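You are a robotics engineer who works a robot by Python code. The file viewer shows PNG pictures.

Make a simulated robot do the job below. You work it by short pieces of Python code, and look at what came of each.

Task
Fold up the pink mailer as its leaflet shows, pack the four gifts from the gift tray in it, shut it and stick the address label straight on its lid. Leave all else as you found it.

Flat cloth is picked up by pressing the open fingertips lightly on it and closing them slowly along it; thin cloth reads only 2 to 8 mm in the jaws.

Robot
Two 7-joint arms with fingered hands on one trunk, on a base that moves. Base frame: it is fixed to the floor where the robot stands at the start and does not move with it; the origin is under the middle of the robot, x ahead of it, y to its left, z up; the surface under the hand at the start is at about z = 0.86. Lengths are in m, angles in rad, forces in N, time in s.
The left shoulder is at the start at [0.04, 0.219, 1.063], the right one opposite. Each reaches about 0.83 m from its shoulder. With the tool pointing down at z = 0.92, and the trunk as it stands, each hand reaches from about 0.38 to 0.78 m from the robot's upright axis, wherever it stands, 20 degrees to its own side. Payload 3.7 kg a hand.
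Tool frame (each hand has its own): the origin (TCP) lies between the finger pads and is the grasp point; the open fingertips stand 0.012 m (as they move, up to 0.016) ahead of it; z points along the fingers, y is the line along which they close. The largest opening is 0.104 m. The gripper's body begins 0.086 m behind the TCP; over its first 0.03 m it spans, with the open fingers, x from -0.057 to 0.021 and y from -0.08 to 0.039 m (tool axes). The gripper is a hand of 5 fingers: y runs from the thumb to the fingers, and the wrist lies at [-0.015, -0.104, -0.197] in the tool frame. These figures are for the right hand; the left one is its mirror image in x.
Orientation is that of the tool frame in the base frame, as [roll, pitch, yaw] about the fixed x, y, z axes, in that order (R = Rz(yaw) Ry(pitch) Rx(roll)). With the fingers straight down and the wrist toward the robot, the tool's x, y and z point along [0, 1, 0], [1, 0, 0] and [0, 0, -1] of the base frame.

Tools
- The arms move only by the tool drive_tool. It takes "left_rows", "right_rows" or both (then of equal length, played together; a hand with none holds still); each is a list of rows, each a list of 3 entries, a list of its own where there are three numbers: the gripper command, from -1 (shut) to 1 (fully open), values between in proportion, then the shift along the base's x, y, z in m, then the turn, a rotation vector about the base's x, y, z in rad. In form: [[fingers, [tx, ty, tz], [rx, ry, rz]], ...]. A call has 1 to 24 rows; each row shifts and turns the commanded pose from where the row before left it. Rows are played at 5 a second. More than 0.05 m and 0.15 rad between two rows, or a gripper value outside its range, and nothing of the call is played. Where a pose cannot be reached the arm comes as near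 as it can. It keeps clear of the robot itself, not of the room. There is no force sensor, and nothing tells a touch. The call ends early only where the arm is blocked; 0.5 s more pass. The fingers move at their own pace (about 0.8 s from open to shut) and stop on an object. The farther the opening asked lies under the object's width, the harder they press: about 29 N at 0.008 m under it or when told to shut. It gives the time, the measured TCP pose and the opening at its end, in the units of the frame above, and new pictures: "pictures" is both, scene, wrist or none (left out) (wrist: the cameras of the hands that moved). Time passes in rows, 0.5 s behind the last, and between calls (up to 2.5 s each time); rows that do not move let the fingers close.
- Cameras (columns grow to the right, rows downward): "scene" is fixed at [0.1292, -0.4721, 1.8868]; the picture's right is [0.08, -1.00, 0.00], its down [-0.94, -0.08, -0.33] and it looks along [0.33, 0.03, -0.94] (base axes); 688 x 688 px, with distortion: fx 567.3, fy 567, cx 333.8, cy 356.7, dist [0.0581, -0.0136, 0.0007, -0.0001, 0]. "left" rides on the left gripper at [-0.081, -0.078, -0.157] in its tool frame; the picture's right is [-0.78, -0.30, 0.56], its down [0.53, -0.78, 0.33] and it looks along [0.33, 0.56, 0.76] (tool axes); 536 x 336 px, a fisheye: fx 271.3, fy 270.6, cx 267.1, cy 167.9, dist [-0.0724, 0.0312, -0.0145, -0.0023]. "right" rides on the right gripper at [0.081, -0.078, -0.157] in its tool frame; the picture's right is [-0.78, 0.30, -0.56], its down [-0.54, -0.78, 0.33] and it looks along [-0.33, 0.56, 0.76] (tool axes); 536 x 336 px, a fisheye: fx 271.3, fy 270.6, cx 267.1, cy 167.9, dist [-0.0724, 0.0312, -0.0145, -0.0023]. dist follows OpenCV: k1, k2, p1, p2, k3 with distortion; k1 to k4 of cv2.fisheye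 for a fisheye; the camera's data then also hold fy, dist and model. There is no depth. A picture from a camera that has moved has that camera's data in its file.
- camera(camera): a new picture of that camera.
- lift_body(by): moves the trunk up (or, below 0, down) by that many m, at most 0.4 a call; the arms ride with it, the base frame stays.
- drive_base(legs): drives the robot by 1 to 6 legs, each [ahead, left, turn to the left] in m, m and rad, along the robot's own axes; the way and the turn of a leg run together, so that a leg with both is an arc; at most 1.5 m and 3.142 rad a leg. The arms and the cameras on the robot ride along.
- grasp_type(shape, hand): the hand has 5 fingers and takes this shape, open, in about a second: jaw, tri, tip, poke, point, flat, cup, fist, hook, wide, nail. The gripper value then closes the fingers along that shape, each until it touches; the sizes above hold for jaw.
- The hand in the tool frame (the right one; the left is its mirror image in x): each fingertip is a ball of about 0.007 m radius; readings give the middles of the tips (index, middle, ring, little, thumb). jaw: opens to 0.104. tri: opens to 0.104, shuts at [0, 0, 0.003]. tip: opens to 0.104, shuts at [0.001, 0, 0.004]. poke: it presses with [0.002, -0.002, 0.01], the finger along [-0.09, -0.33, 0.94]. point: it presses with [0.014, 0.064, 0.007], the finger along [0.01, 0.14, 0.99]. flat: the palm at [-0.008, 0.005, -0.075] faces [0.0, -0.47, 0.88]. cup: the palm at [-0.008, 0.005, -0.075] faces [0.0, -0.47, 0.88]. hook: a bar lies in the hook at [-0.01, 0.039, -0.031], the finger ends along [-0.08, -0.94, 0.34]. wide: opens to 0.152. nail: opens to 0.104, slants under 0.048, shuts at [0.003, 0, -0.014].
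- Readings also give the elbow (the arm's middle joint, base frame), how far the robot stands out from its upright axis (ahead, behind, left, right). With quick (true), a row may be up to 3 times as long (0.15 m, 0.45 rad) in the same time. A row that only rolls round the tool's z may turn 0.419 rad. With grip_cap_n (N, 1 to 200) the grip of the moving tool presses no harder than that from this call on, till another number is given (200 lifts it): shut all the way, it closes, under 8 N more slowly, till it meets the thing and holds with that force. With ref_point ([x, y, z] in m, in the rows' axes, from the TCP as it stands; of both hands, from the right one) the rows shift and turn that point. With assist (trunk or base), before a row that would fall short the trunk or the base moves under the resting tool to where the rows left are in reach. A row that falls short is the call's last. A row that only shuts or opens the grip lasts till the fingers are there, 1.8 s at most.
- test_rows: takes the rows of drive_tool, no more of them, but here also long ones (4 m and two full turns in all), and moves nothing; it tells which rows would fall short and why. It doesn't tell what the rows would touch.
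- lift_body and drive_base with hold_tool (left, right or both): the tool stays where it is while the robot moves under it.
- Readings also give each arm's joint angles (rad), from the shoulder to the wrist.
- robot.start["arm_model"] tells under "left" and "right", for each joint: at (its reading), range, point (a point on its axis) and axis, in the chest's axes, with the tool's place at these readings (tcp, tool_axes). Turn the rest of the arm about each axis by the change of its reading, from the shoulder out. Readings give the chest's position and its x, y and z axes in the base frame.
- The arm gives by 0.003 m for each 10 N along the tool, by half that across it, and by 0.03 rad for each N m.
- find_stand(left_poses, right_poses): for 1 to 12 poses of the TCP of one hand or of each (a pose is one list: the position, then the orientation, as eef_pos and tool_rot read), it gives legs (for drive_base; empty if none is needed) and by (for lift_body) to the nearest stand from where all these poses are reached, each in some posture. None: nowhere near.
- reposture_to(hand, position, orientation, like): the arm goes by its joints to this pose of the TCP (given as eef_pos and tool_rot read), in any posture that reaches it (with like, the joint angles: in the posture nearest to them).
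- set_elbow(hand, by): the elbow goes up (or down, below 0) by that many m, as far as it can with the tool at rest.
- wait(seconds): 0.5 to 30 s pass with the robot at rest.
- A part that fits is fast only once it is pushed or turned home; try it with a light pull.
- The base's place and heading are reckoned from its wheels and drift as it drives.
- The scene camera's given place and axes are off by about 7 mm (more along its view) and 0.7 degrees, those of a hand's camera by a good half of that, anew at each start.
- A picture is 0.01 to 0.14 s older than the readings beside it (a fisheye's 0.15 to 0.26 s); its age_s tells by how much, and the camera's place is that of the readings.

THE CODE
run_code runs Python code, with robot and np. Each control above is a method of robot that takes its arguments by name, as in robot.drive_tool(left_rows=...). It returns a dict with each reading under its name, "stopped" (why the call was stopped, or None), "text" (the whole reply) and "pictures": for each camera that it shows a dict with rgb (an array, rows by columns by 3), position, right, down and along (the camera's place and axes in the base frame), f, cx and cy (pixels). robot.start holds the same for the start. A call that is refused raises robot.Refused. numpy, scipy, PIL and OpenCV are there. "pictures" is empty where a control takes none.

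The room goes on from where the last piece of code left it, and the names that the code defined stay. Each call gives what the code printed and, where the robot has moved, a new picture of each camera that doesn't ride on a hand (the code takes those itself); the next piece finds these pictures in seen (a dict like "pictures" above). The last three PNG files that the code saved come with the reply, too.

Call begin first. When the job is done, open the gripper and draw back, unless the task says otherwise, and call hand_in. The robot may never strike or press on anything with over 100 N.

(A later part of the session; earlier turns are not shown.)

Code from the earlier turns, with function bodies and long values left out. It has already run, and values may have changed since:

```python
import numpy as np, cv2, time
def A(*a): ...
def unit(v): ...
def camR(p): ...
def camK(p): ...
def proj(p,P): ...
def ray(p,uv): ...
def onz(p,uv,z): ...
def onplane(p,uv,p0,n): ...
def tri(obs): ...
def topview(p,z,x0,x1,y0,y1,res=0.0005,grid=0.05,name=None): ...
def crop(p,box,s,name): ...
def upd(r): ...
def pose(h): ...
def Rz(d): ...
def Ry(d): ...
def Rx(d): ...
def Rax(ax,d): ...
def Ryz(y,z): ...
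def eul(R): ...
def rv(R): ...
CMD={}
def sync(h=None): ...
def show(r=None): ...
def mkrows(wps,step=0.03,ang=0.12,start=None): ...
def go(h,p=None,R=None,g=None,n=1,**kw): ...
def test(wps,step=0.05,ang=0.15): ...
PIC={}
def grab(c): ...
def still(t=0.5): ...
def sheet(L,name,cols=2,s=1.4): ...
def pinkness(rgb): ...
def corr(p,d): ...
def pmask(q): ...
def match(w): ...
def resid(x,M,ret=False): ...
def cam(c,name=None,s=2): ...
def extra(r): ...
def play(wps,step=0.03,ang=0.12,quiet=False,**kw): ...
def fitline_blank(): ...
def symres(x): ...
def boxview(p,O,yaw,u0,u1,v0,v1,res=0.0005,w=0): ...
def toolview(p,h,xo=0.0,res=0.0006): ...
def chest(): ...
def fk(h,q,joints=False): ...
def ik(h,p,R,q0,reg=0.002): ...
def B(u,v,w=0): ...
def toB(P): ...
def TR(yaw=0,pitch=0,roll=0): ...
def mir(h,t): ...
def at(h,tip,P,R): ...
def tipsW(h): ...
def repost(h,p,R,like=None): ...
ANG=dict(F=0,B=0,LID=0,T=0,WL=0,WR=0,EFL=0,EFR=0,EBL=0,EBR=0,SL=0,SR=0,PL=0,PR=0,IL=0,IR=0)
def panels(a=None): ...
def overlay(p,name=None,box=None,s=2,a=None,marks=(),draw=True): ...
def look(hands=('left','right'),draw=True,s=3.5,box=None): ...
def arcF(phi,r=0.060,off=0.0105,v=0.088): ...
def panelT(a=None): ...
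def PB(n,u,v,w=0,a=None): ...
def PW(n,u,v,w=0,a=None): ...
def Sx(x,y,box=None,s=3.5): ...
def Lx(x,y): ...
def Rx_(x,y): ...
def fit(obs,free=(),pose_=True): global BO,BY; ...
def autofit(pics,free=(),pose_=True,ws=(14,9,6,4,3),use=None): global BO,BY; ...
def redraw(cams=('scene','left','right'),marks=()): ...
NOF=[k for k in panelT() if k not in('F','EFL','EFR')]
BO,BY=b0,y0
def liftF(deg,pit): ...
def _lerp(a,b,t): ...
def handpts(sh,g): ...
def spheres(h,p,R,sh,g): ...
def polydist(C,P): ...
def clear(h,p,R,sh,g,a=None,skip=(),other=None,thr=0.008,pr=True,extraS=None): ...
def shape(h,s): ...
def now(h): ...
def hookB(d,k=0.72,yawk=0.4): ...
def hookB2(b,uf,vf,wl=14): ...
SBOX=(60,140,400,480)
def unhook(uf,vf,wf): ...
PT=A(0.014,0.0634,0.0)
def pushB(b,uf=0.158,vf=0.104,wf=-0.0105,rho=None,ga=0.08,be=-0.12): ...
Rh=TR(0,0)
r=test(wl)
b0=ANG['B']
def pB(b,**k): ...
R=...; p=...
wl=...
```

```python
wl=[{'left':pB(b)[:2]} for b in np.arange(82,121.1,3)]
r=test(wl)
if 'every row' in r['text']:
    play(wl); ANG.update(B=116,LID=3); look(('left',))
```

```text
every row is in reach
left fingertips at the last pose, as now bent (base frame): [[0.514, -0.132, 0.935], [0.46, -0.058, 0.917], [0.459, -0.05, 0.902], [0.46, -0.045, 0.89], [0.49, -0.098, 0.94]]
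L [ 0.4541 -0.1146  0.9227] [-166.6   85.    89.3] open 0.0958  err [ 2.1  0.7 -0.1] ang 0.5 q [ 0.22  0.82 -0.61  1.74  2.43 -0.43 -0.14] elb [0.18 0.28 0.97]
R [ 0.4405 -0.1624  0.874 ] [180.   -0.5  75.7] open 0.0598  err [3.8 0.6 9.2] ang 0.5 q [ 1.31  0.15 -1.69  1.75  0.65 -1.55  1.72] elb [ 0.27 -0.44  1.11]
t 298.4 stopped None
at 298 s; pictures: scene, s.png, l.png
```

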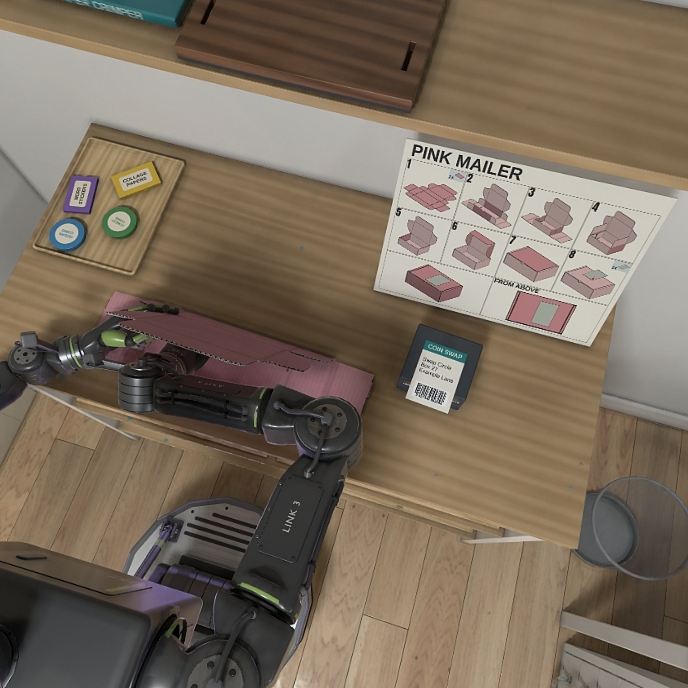

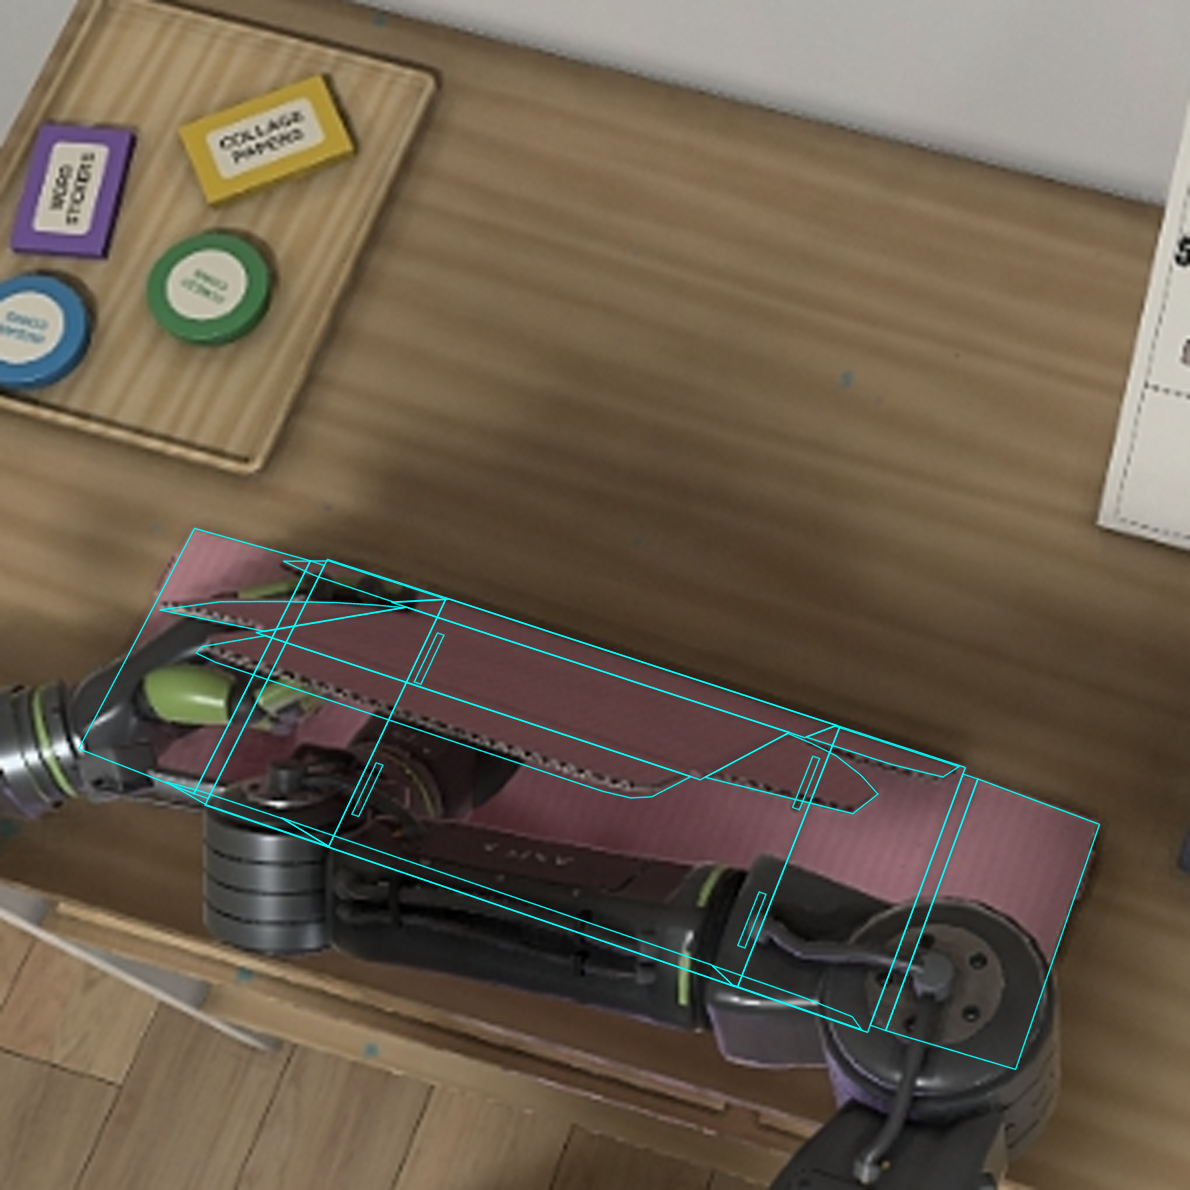

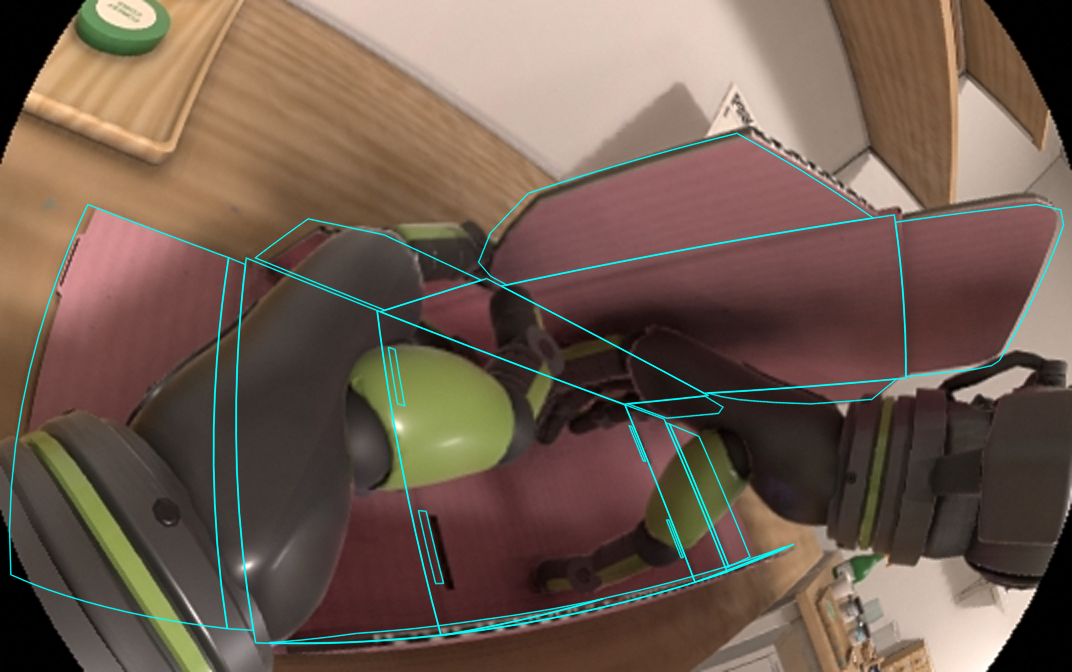

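```python
play([{'left':pB(b)[:2]} for b in np.arange(118,78,-3)]); still(1.5)
ANG.update(B=88,LID=0); look(('left',))
```

```text
L [ 0.5099 -0.1295  0.9546] [-98.7  62.6 155.9] open 0.0958  err [ 0.4  0.6 -0.4] ang 0.2 q [ 0.86  0.95 -1.2   1.66  2.3  -0.4   0.67] elb [0.27 0.29 1.07]
R [ 0.4405 -0.1624  0.874 ] [180.   -0.5  75.7] open 0.0599  err [3.8 0.6 9.2] ang 0.5 q [ 1.31  0.15 -1.69  1.75  0.65 -1.55  1.72] elb [ 0.27 -0.44  1.11]
t 301.7 stopped None
at 303 s; pictures: scene, s.png, l.png
```

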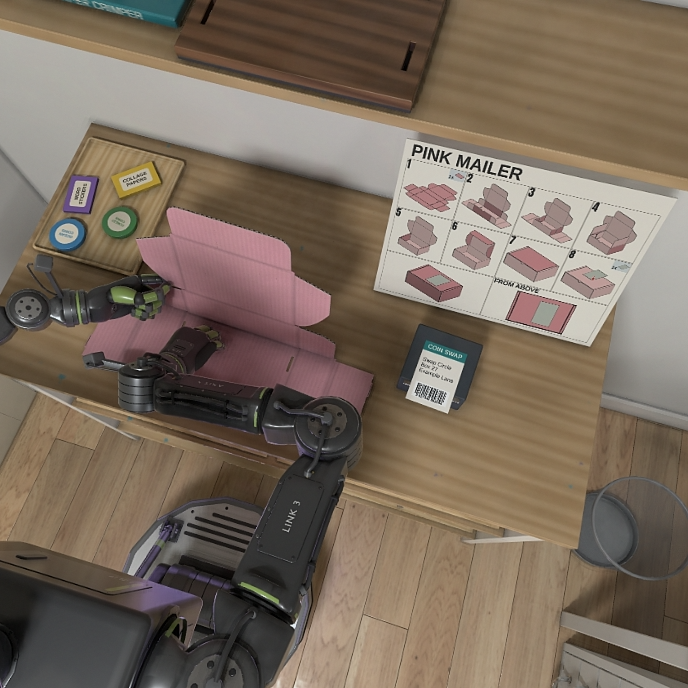

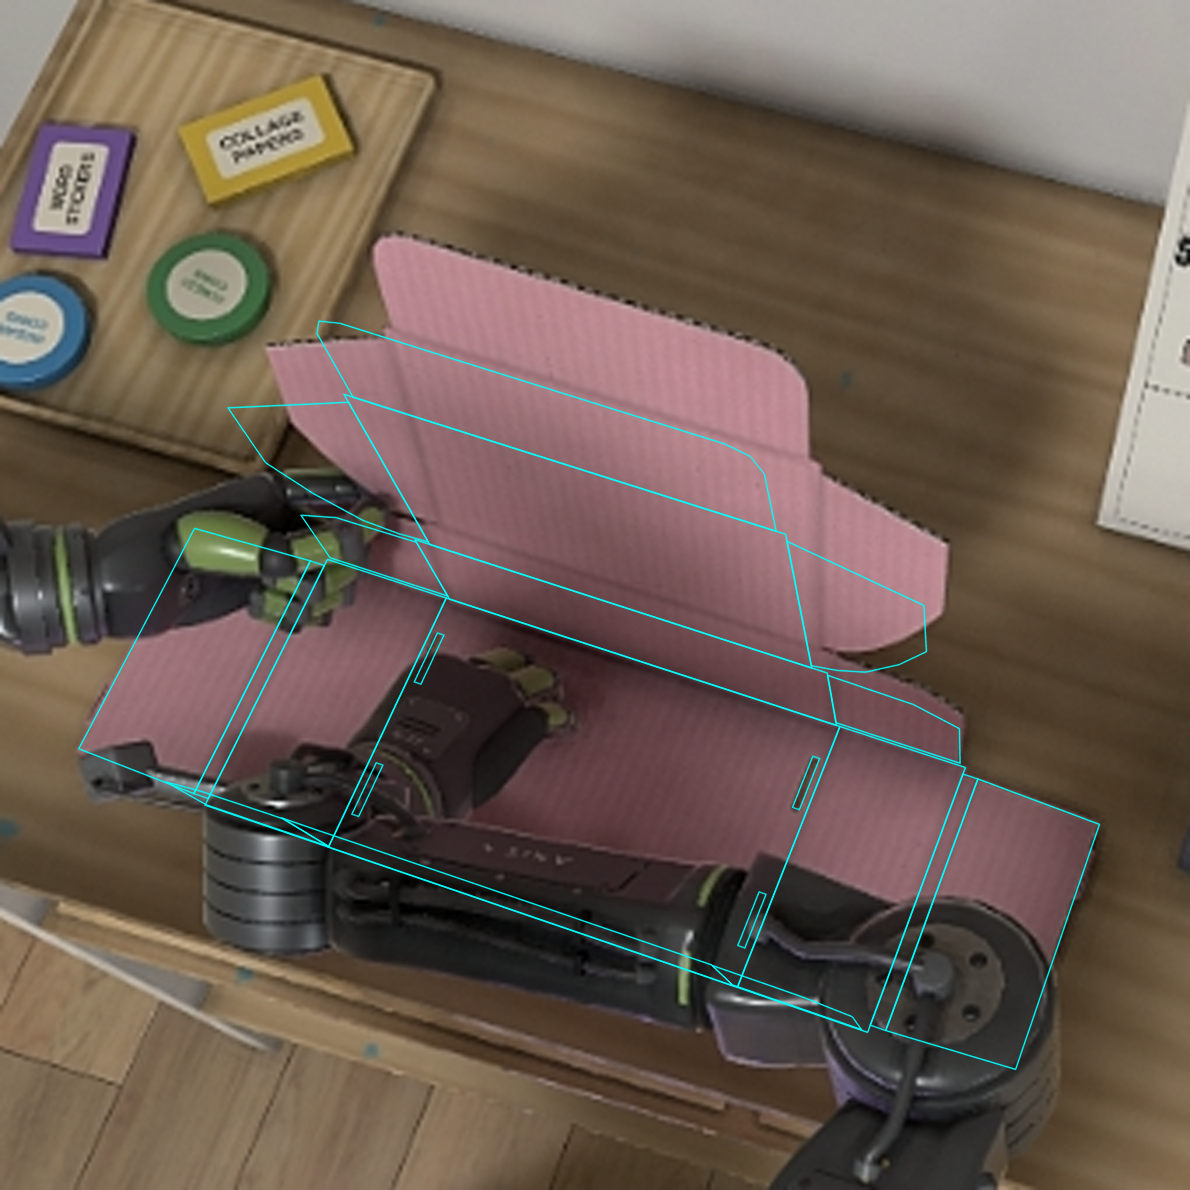

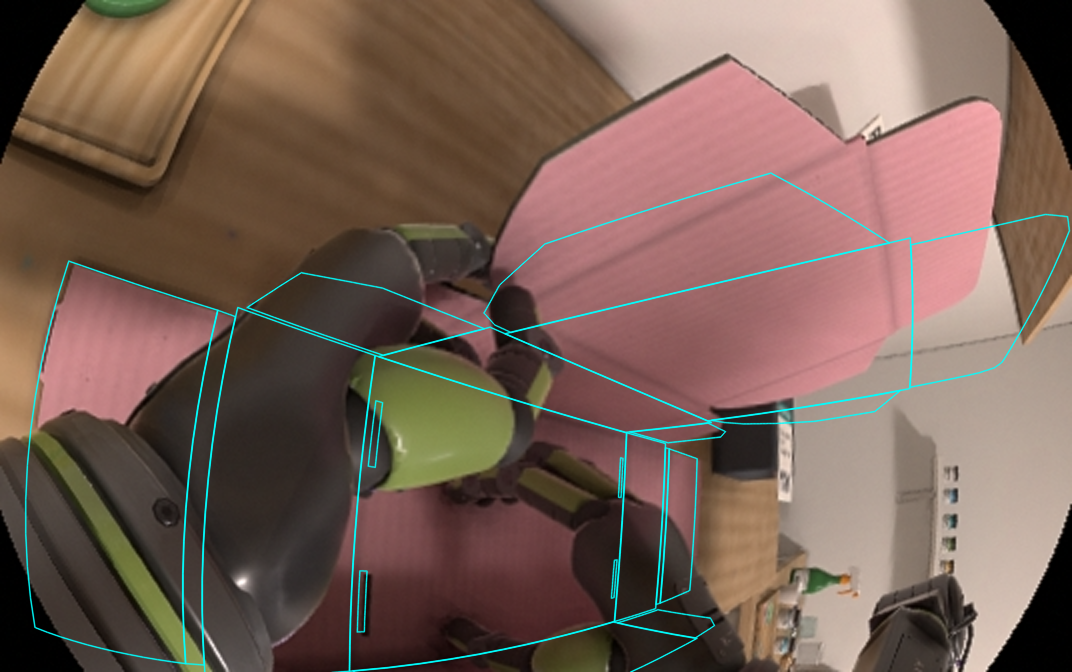

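```python
play([{'left':pB(b)[:2]} for b in np.arange(76,66,-3)],quiet=True); still(1.5)
ANG.update(B=76,LID=-1); autofit([cam('scene')],free=['B','LID'],use=NOF,ws=(14,9,6,4,3),pose_=False); overlay(PIC['scene'],'a.png',SBOX,3.5)
play([{'left':pB(b)[:2]} for b in np.arange(73,121.1,3)],quiet=True); still(20)
play([{'left':pB(b)[:2]} for b in np.arange(118,69,-3)],quiet=True); still(1.5)
autofit([cam('scene')],free=['B','LID'],use=NOF,ws=(14,9,6,4,3),pose_=False); overlay(PIC['scene'],'s.png',SBOX,3.5);
```

```text
BO [ 0.4449 -0.222   0.8608] BY -14.41 {'B': 70.5, 'LID': -0.2} n 203 med 0.43
BO [ 0.4449 -0.222   0.8608] BY -14.41 {'B': 74.2, 'LID': 0.4} n 201 med 0.48
at 335 s; pictures: scene, a.png, s.png
```

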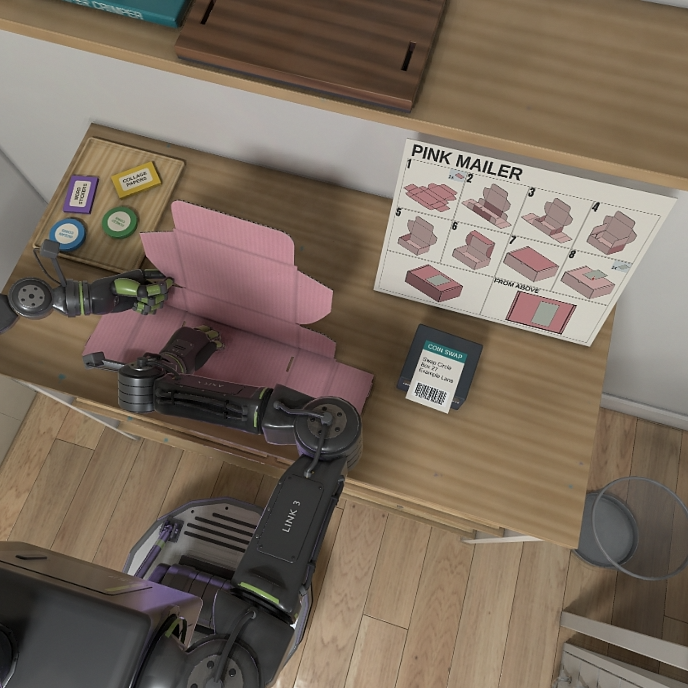

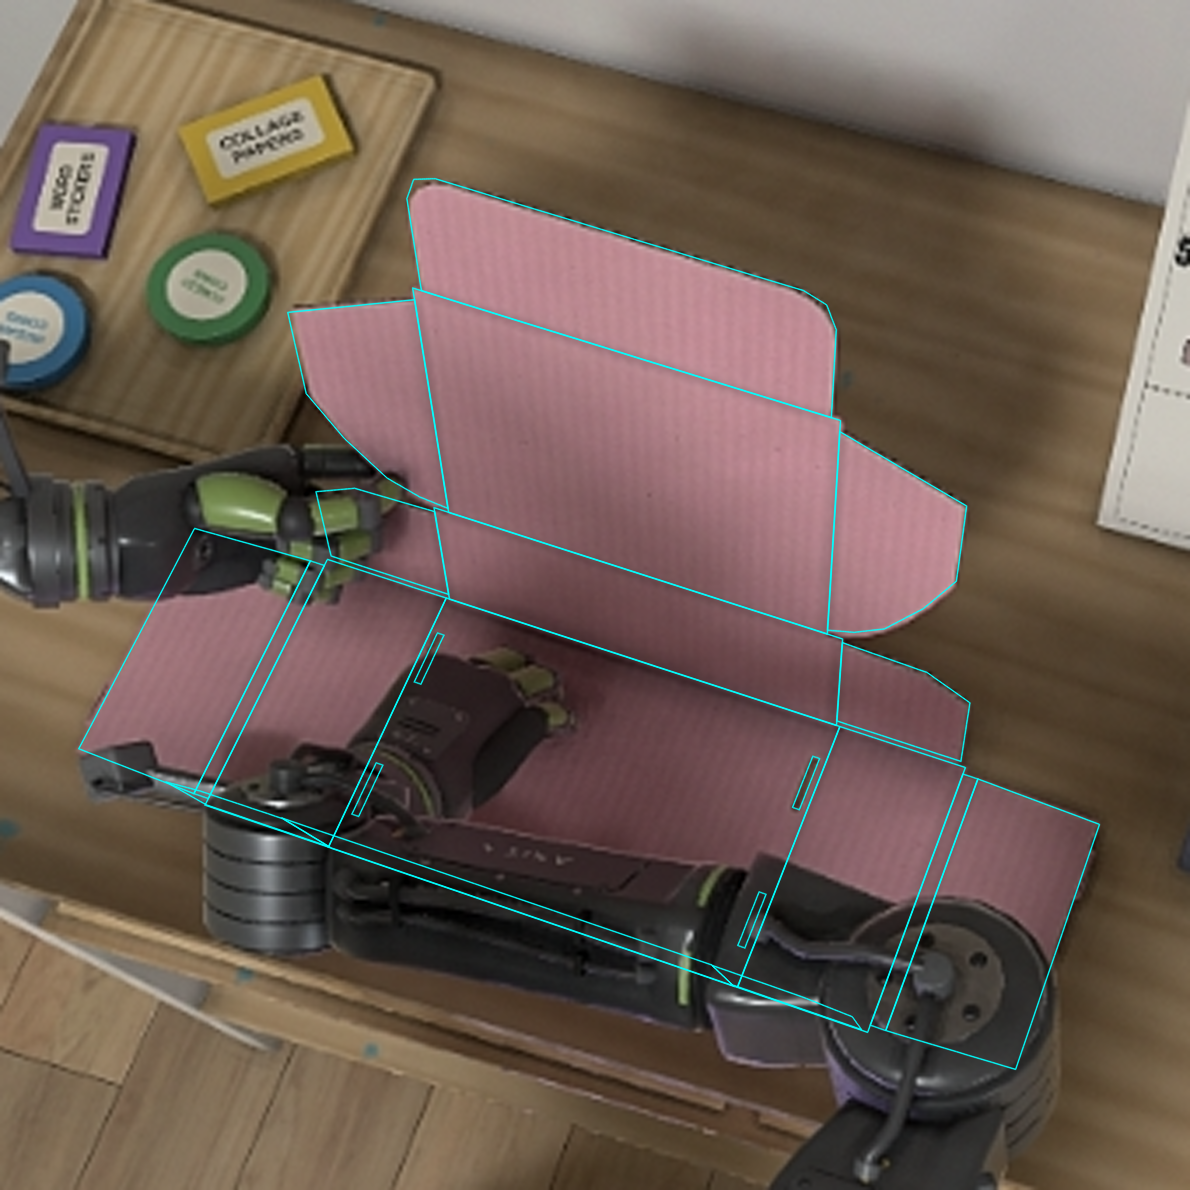

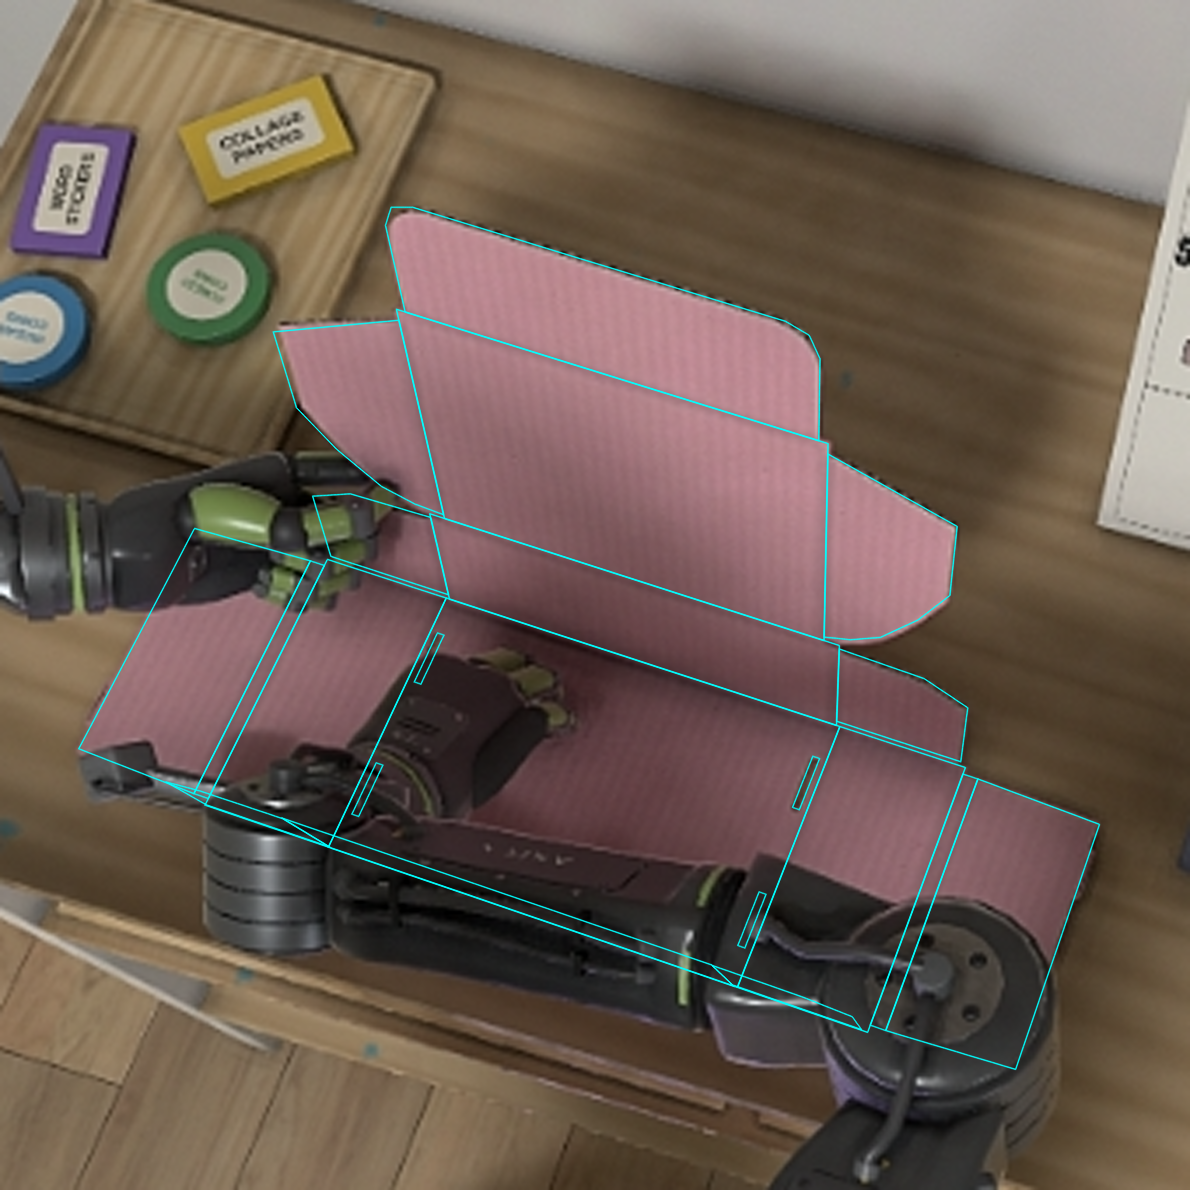

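```python
play([{'left':pB(b)[:2]} for b in np.arange(73,121.1,3)],quiet=True); still(1)
play([{'left':pB(b)[:2]} for b in np.arange(118,84,-3)],quiet=True); still(1)
ANG.update(B=84,LID=0); autofit([cam('scene')],free=['B','LID'],use=NOF,pose_=False)
play([{'left':pB(84,vf=vf,uf=uf)[:2],'step':0.01} for vf,uf in((0.125,0.158),(0.15,0.16),(0.18,0.165),(0.22,0.17))]); still(2)
autofit([cam('scene')],free=['B','LID'],use=NOF,pose_=False); look(('left',))
```

```text
BO [ 0.4449 -0.222   0.8608] BY -14.41 {'B': 87.0, 'LID': -0.5} n 186 med 0.48
L [ 0.5339 -0.0145  0.964 ] [-99.9  65.7 154.9] open 0.096  err [ 2.1  1.5 -1.5] ang 0.3 q [ 0.66  1.08 -0.9   1.49  2.51 -0.71  0.36] elb [0.23 0.32 1.07]
R [ 0.4405 -0.1624  0.874 ] [180.   -0.5  75.7] open 0.0602  err [3.8 0.6 9.2] ang 0.5 q [ 1.31  0.15 -1.69  1.75  0.64 -1.54  1.72] elb [ 0.27 -0.44  1.11]
t 346.9 stopped None
BO [ 0.4449 -0.222   0.8608] BY -14.41 {'B': 86.0, 'LID': -0.5} n 232 med 0.52
at 349 s; pictures: scene, s.png, l.png
```

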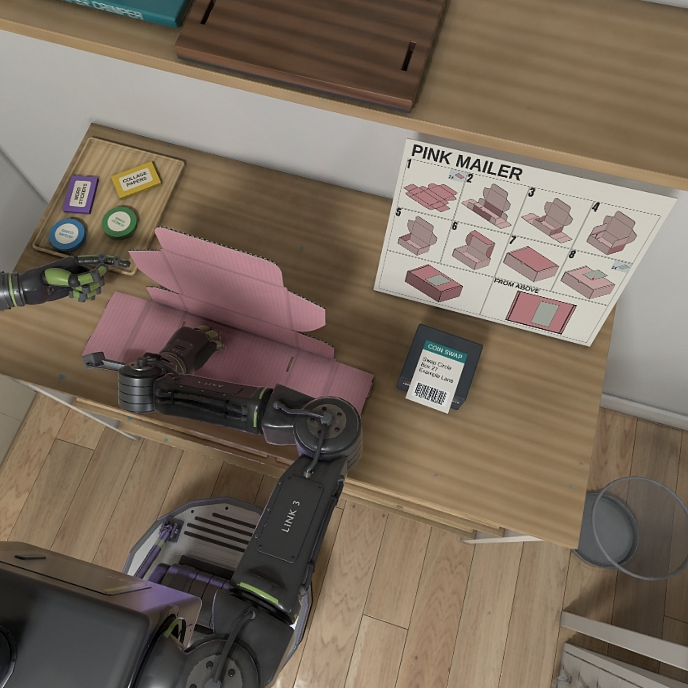

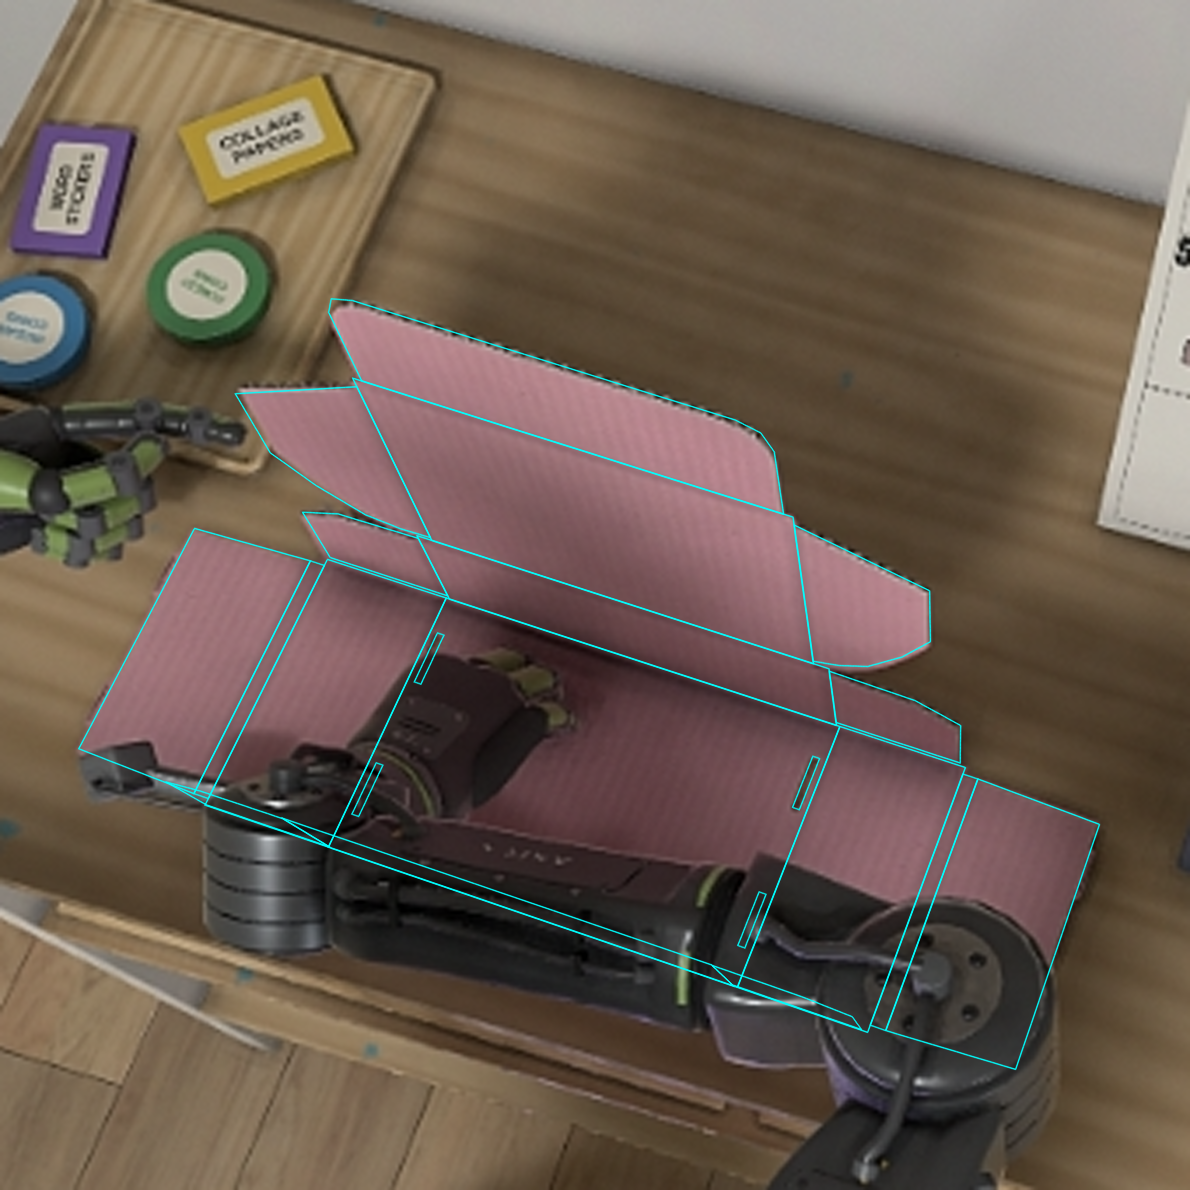

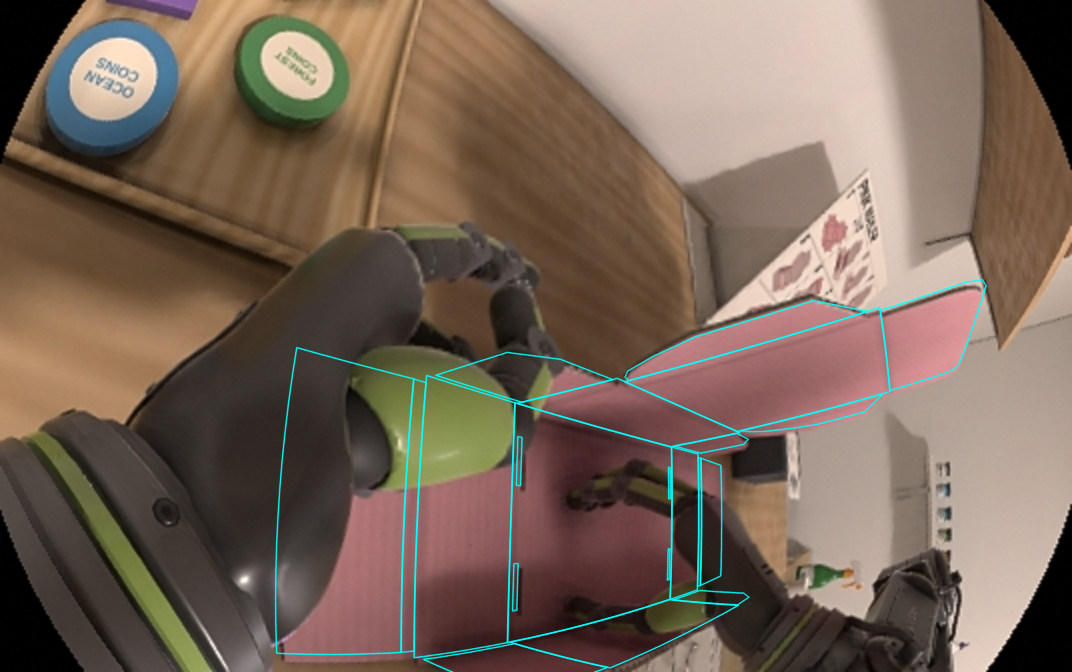

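```python
HAND={1:'left',-1:'right'}; SN={1:'L',-1:'R'}
def earpush(s,fb,e,yaw,pit,r=0.060,hgt=0.040,off=0.0105):
    n='E'+fb+SN[s]; k=-1 if fb=='F' else 1; a={n:e}
    R=TR(-s*yaw,pit,0); P=PW(n,k*(0.077+hgt),s*(0.116+r),-off,a)
    return at(HAND[s],PT,P,R),R,a
ph=B(-0.01,-0.01,0.011); Rh=TR(10,0)
for fb,yaw,pit in(('B',80,25),('B',70,25),('F',70,25),('F',80,25)):
    print(fb,yaw,pit)
    for e in(-6,0,30,60,90,120):
        p,R,a=earpush(1,fb,e,yaw,pit); a={k:max(v,0) for k,v in a.items()}; clear('left',p,R,'point',1,a,skip=('i3',),other=('right',ph,Rh,'jaw',0.4))
    print(ik('left',*earpush(1,fb,0,yaw,pit)[:2],[0.7,0.9,-0.7,1.6,1.8,-1,-0.8]))
```

```text
B 80 25
   [(3.8, 'i2', 'EBL')]
   [(-2.1, 'i2', 'EBL')]
   [(1.5, 'i2', 'EBL')]
   [(3.9, 'i2', 'EBL')]
   [(5.4, 'i2', 'EBL')]
   [(5.6, 'i2', 'EBL')]
(array([ 0.9794,  0.5258, -0.6736,  0.6491,  1.9171, -1.4816, -1.6329]), np.float64(9.55350203230283e-06), np.float64(2.0997930846778268e-05), array([0.3336, 0.1806, 1.0495]))
B 70 25
   [(2.0, 'i2', 'EBL')]
   [(-3.9, 'i2', 'EBL'), (7.6, 'i1', 'EBL')]
   [(0.6, 'i2', 'EBL')]
   [(3.3, 'i2', 'EBL')]
   [(5.2, 'i2', 'EBL')]
   [(5.8, 'i2', 'EBL')]
(array([ 0.8001,  0.6631, -0.6344,  1.0117,  1.9342, -1.2402, -1.406 ]), np.float64(3.666733464338184e-06), np.float64(8.927706661269105e-06), array([0.2961, 0.2264, 1.0251]))
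F 70 25
   [(7.5, 'i2', 'EFL')]
   [(1.3, 'i2', 'EFL')]
   [(3.5, 'i2', 'EFL')]
   [(4.9, 'i2', 'EFL')]
   [(5.2, 'i2', 'EFL')]
   [(4.1, 'i2', 'EFL')]
(array([ 0.1301,  1.151 , -0.4228,  1.8185,  2.1471, -0.8892, -1.3475]), np.float64(2.8409190369199754e-06), np.float64(9.735461701496256e-06), array([0.1594, 0.3568, 1.059 ]))
F 80 25
   [(6.7, 'i2', 'EFL')]
   [(0.5, 'i2', 'EFL')]
   [(2.9, 'i2', 'EFL')]
   [(4.7, 'i2', 'EFL')]
   [(5.4, 'i2', 'EFL')]
   [(4.7, 'i2', 'EFL')]
(array([ 0.3076,  1.0442, -0.487 ,  1.6654,  2.1214, -1.1453, -1.4162]), np.float64(1.9030458166090535e-06), np.float64(5.746993110542853e-06), array([0.1871, 0.3339, 1.038 ]))
at 349 s; pictures: none, as the robot has not moved
```

```python
def hold(h,u,v,yaw,g=0.4,wc=0.005,pre=True):
    R=TR(yaw,0); wl=[]
    if pre: wl.append({h:(CMD[h][0]+A(0,0,0.02),None),'step':0.01})
    return play(wl+[{h:(B(u,v,0.028),R,g),'n':3},{h:(B(u,v,0.016),R),'step':0.012},{h:(B(u,v,wc),R),'step':0.005}],quiet=True)
hold('right',-0.008,-0.01,10)
p,R,a=earpush(1,'B',-12,80,25)
wl=[{'left':(CMD['left'][0]+Rz(BY)@A(-0.03,0.03,0.05),None)},{'left':(p+Rz(BY)@A(-0.01,0.06,0.05),R)},{'left':(p+Rz(BY)@A(0,0.04,0.0),R)},{'left':(p,R),'step':0.012}]
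r=test(wl+[{'left':earpush(1,'B',e,80,25)[:2]} for e in range(0,121,30)])
if 'every row' in r['text']:
    play(wl); autofit([cam('scene')],free=['B','LID'],use=NOF,ws=(5,4,3))
    play([{'left':earpush(1,'B',e,80,25)[:2]} for e in np.arange(-5,116,6)]); ANG['EBL']=115
    look()
```

```text
left hand would fall short: row 3 (row 3: joint 4 at its end (1 is at the shoulder); short by 0.009 m and 0.0 rad; another posture of the arm reaches the last pose; with assist the robot looks for a place from which the rows are in reach)
left fingertips at the last pose, as now bent (base frame): [[0.493, -0.134, 0.903], [0.522, -0.049, 0.925], [0.538, -0.045, 0.93], [0.55, -0.045, 0.933], [0.492, -0.094, 0.914]]
at 351 s; pictures: scene
```

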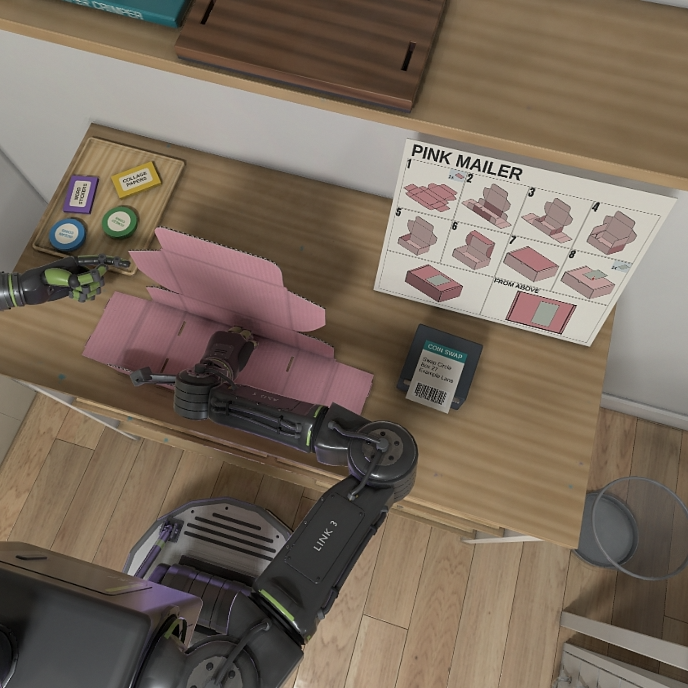

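```python
p,R,a=earpush(1,'B',-14,70,25)
wl=[{'left':(CMD['left'][0]+Rz(BY)@A(-0.03,0.03,0.05),None)},{'left':(p+Rz(BY)@A(-0.02,0.05,0.05),R)},{'left':(p+Rz(BY)@A(-0.003,0.03,0.0),R)},{'left':(p,R),'step':0.012}]
r=test(wl+[{'left':earpush(1,'B',e,70,25)[:2]} for e in range(0,121,30)])
if 'every row' in r['text']:
    play(wl); autofit([cam('scene')],free=['B','LID'],use=NOF,ws=(5,4,3))
    play([{'left':earpush(1,'B',e,70,25)[:2]} for e in np.arange(-5,116,6)]); ANG['EBL']=115
    look()
```

```text
every row is in reach
left fingertips at the last pose, as now bent (base frame): [[0.493, -0.134, 0.903], [0.507, -0.045, 0.925], [0.522, -0.039, 0.93], [0.533, -0.036, 0.933], [0.485, -0.095, 0.914]]
L [ 0.5993 -0.0212  0.8703] [155.2   0.1   5.7] open 0.096  err [ 2.2  2.  -1.9] ang 0.3 q [ 0.89  0.67 -0.78  0.94  2.04 -1.21 -1.45] elb [0.31 0.22 1.04]
R [ 0.4394 -0.2287  0.8749] [179.6  -0.1  85.7] open 0.0706  err [4.7 1.  9.1] ang 0.4 q [ 1.34  0.41 -1.71  1.91  0.63 -1.36  1.53] elb [ 0.24 -0.51  1.12]
t 357.0 stopped None
BO [ 0.4449 -0.2218  0.8608] BY -14.18 {'B': 86.7, 'LID': -1.4} n 234 med 0.46
L [ 0.4984 -0.0707  0.8747] [155.1   0.1   5.7] open 0.0  err [ 0.9  0.4 -2.6] ang 0.2 q [ 0.66  0.85 -0.8   1.55  1.96 -0.9  -1.15] elb [0.26 0.28 1.03]
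R [ 0.4394 -0.2287  0.8749] [179.6  -0.1  85.7] open 0.0708  err [4.7 1.  9.1] ang 0.4 q [ 1.34  0.41 -1.71  1.9   0.63 -1.35  1.53] elb [ 0.24 -0.51  1.12]
t 361.7 stopped None
at 362 s; pictures: scene, s.png, l.png, r.png
```

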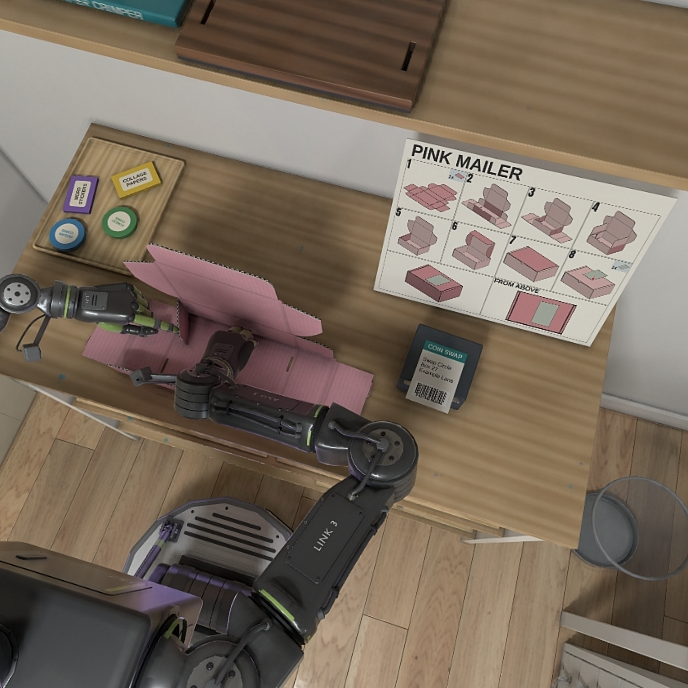

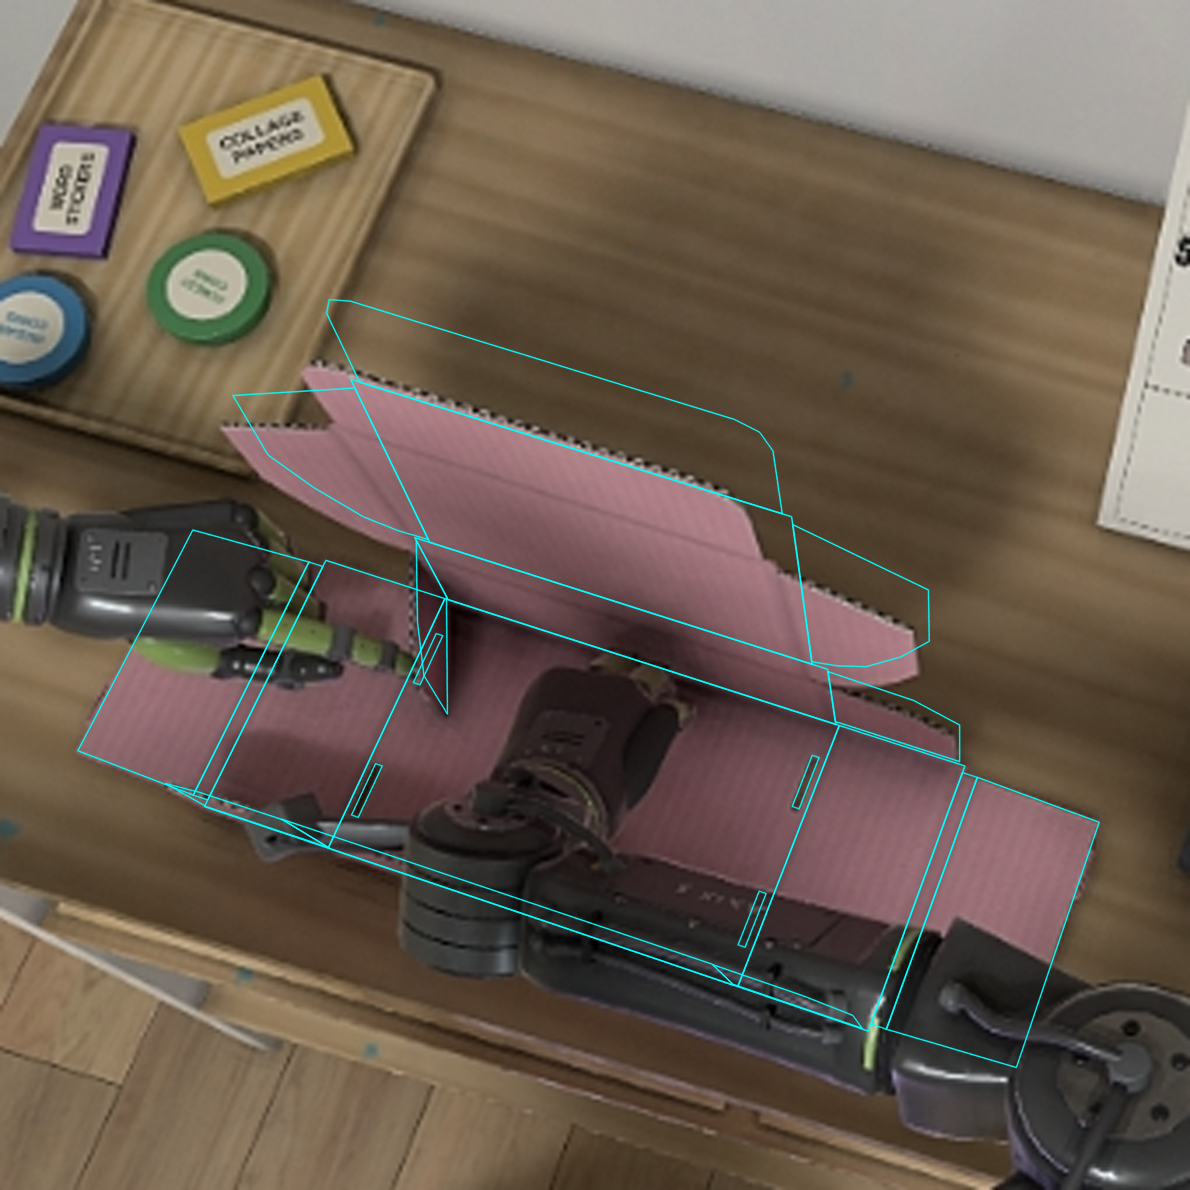

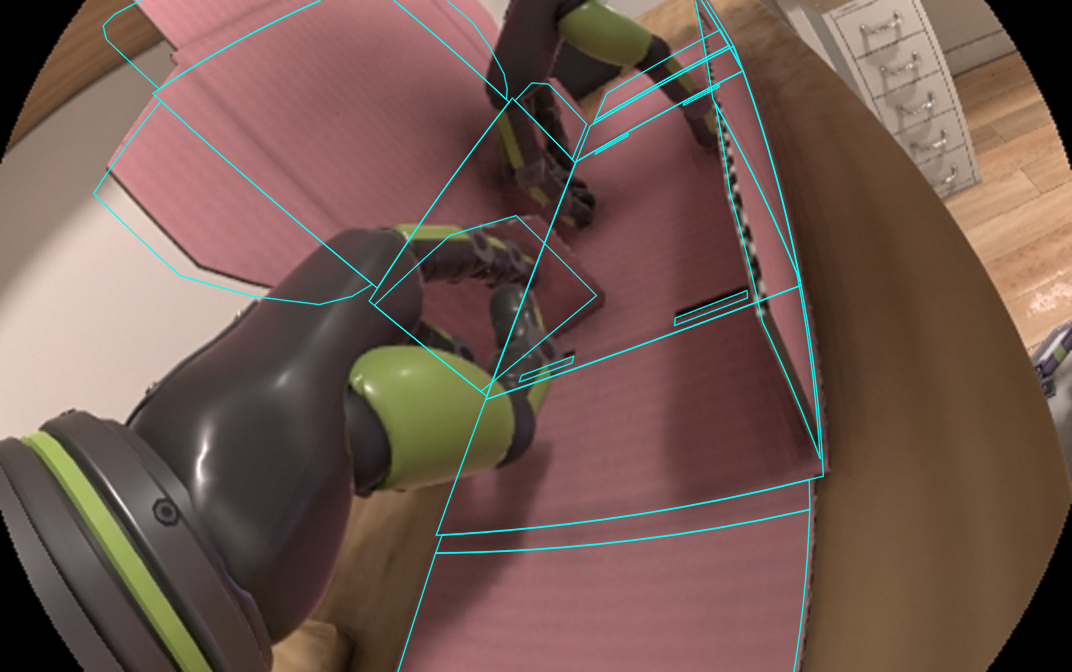

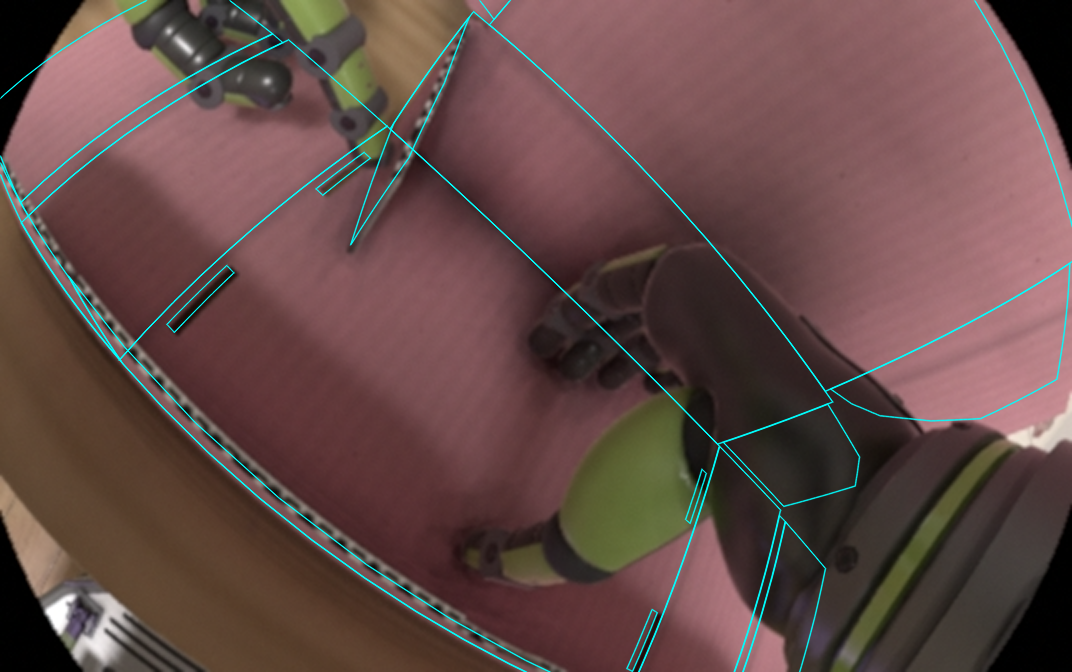

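```python
play([{'left':earpush(1,'B',e,70,25)[:2]} for e in np.arange(108,70,-6)]+[{'left':(at('left',PT,B(0.0,0.19,0.05),TR(-70,25)),TR(-70,25))}]); still(1)
ANG['EBL']=88; autofit([cam('scene')],free=['B','LID'],use=[k for k in NOF if k!='EBL'],pose_=False)
look()
```

```text
L [0.5011 0.0208 0.8823] [155.    0.1   6.1] open 0.0961  err [ 1.6 -0.2 -1.7] ang 0.3 q [ 0.56  1.   -0.67  1.48  2.14 -1.04 -1.34] elb [0.23 0.31 1.05]
R [ 0.4394 -0.2286  0.8749] [179.6  -0.1  85.7] open 0.0709  err [4.7 1.1 9.1] ang 0.4 q [ 1.34  0.41 -1.71  1.9   0.63 -1.35  1.53] elb [ 0.24 -0.51  1.12]
t 363.9 stopped None
BO [ 0.4449 -0.2218  0.8608] BY -14.18 {'B': 91.2, 'LID': -0.6} n 241 med 0.48
at 365 s; pictures: scene, s.png, l.png, r.png
```

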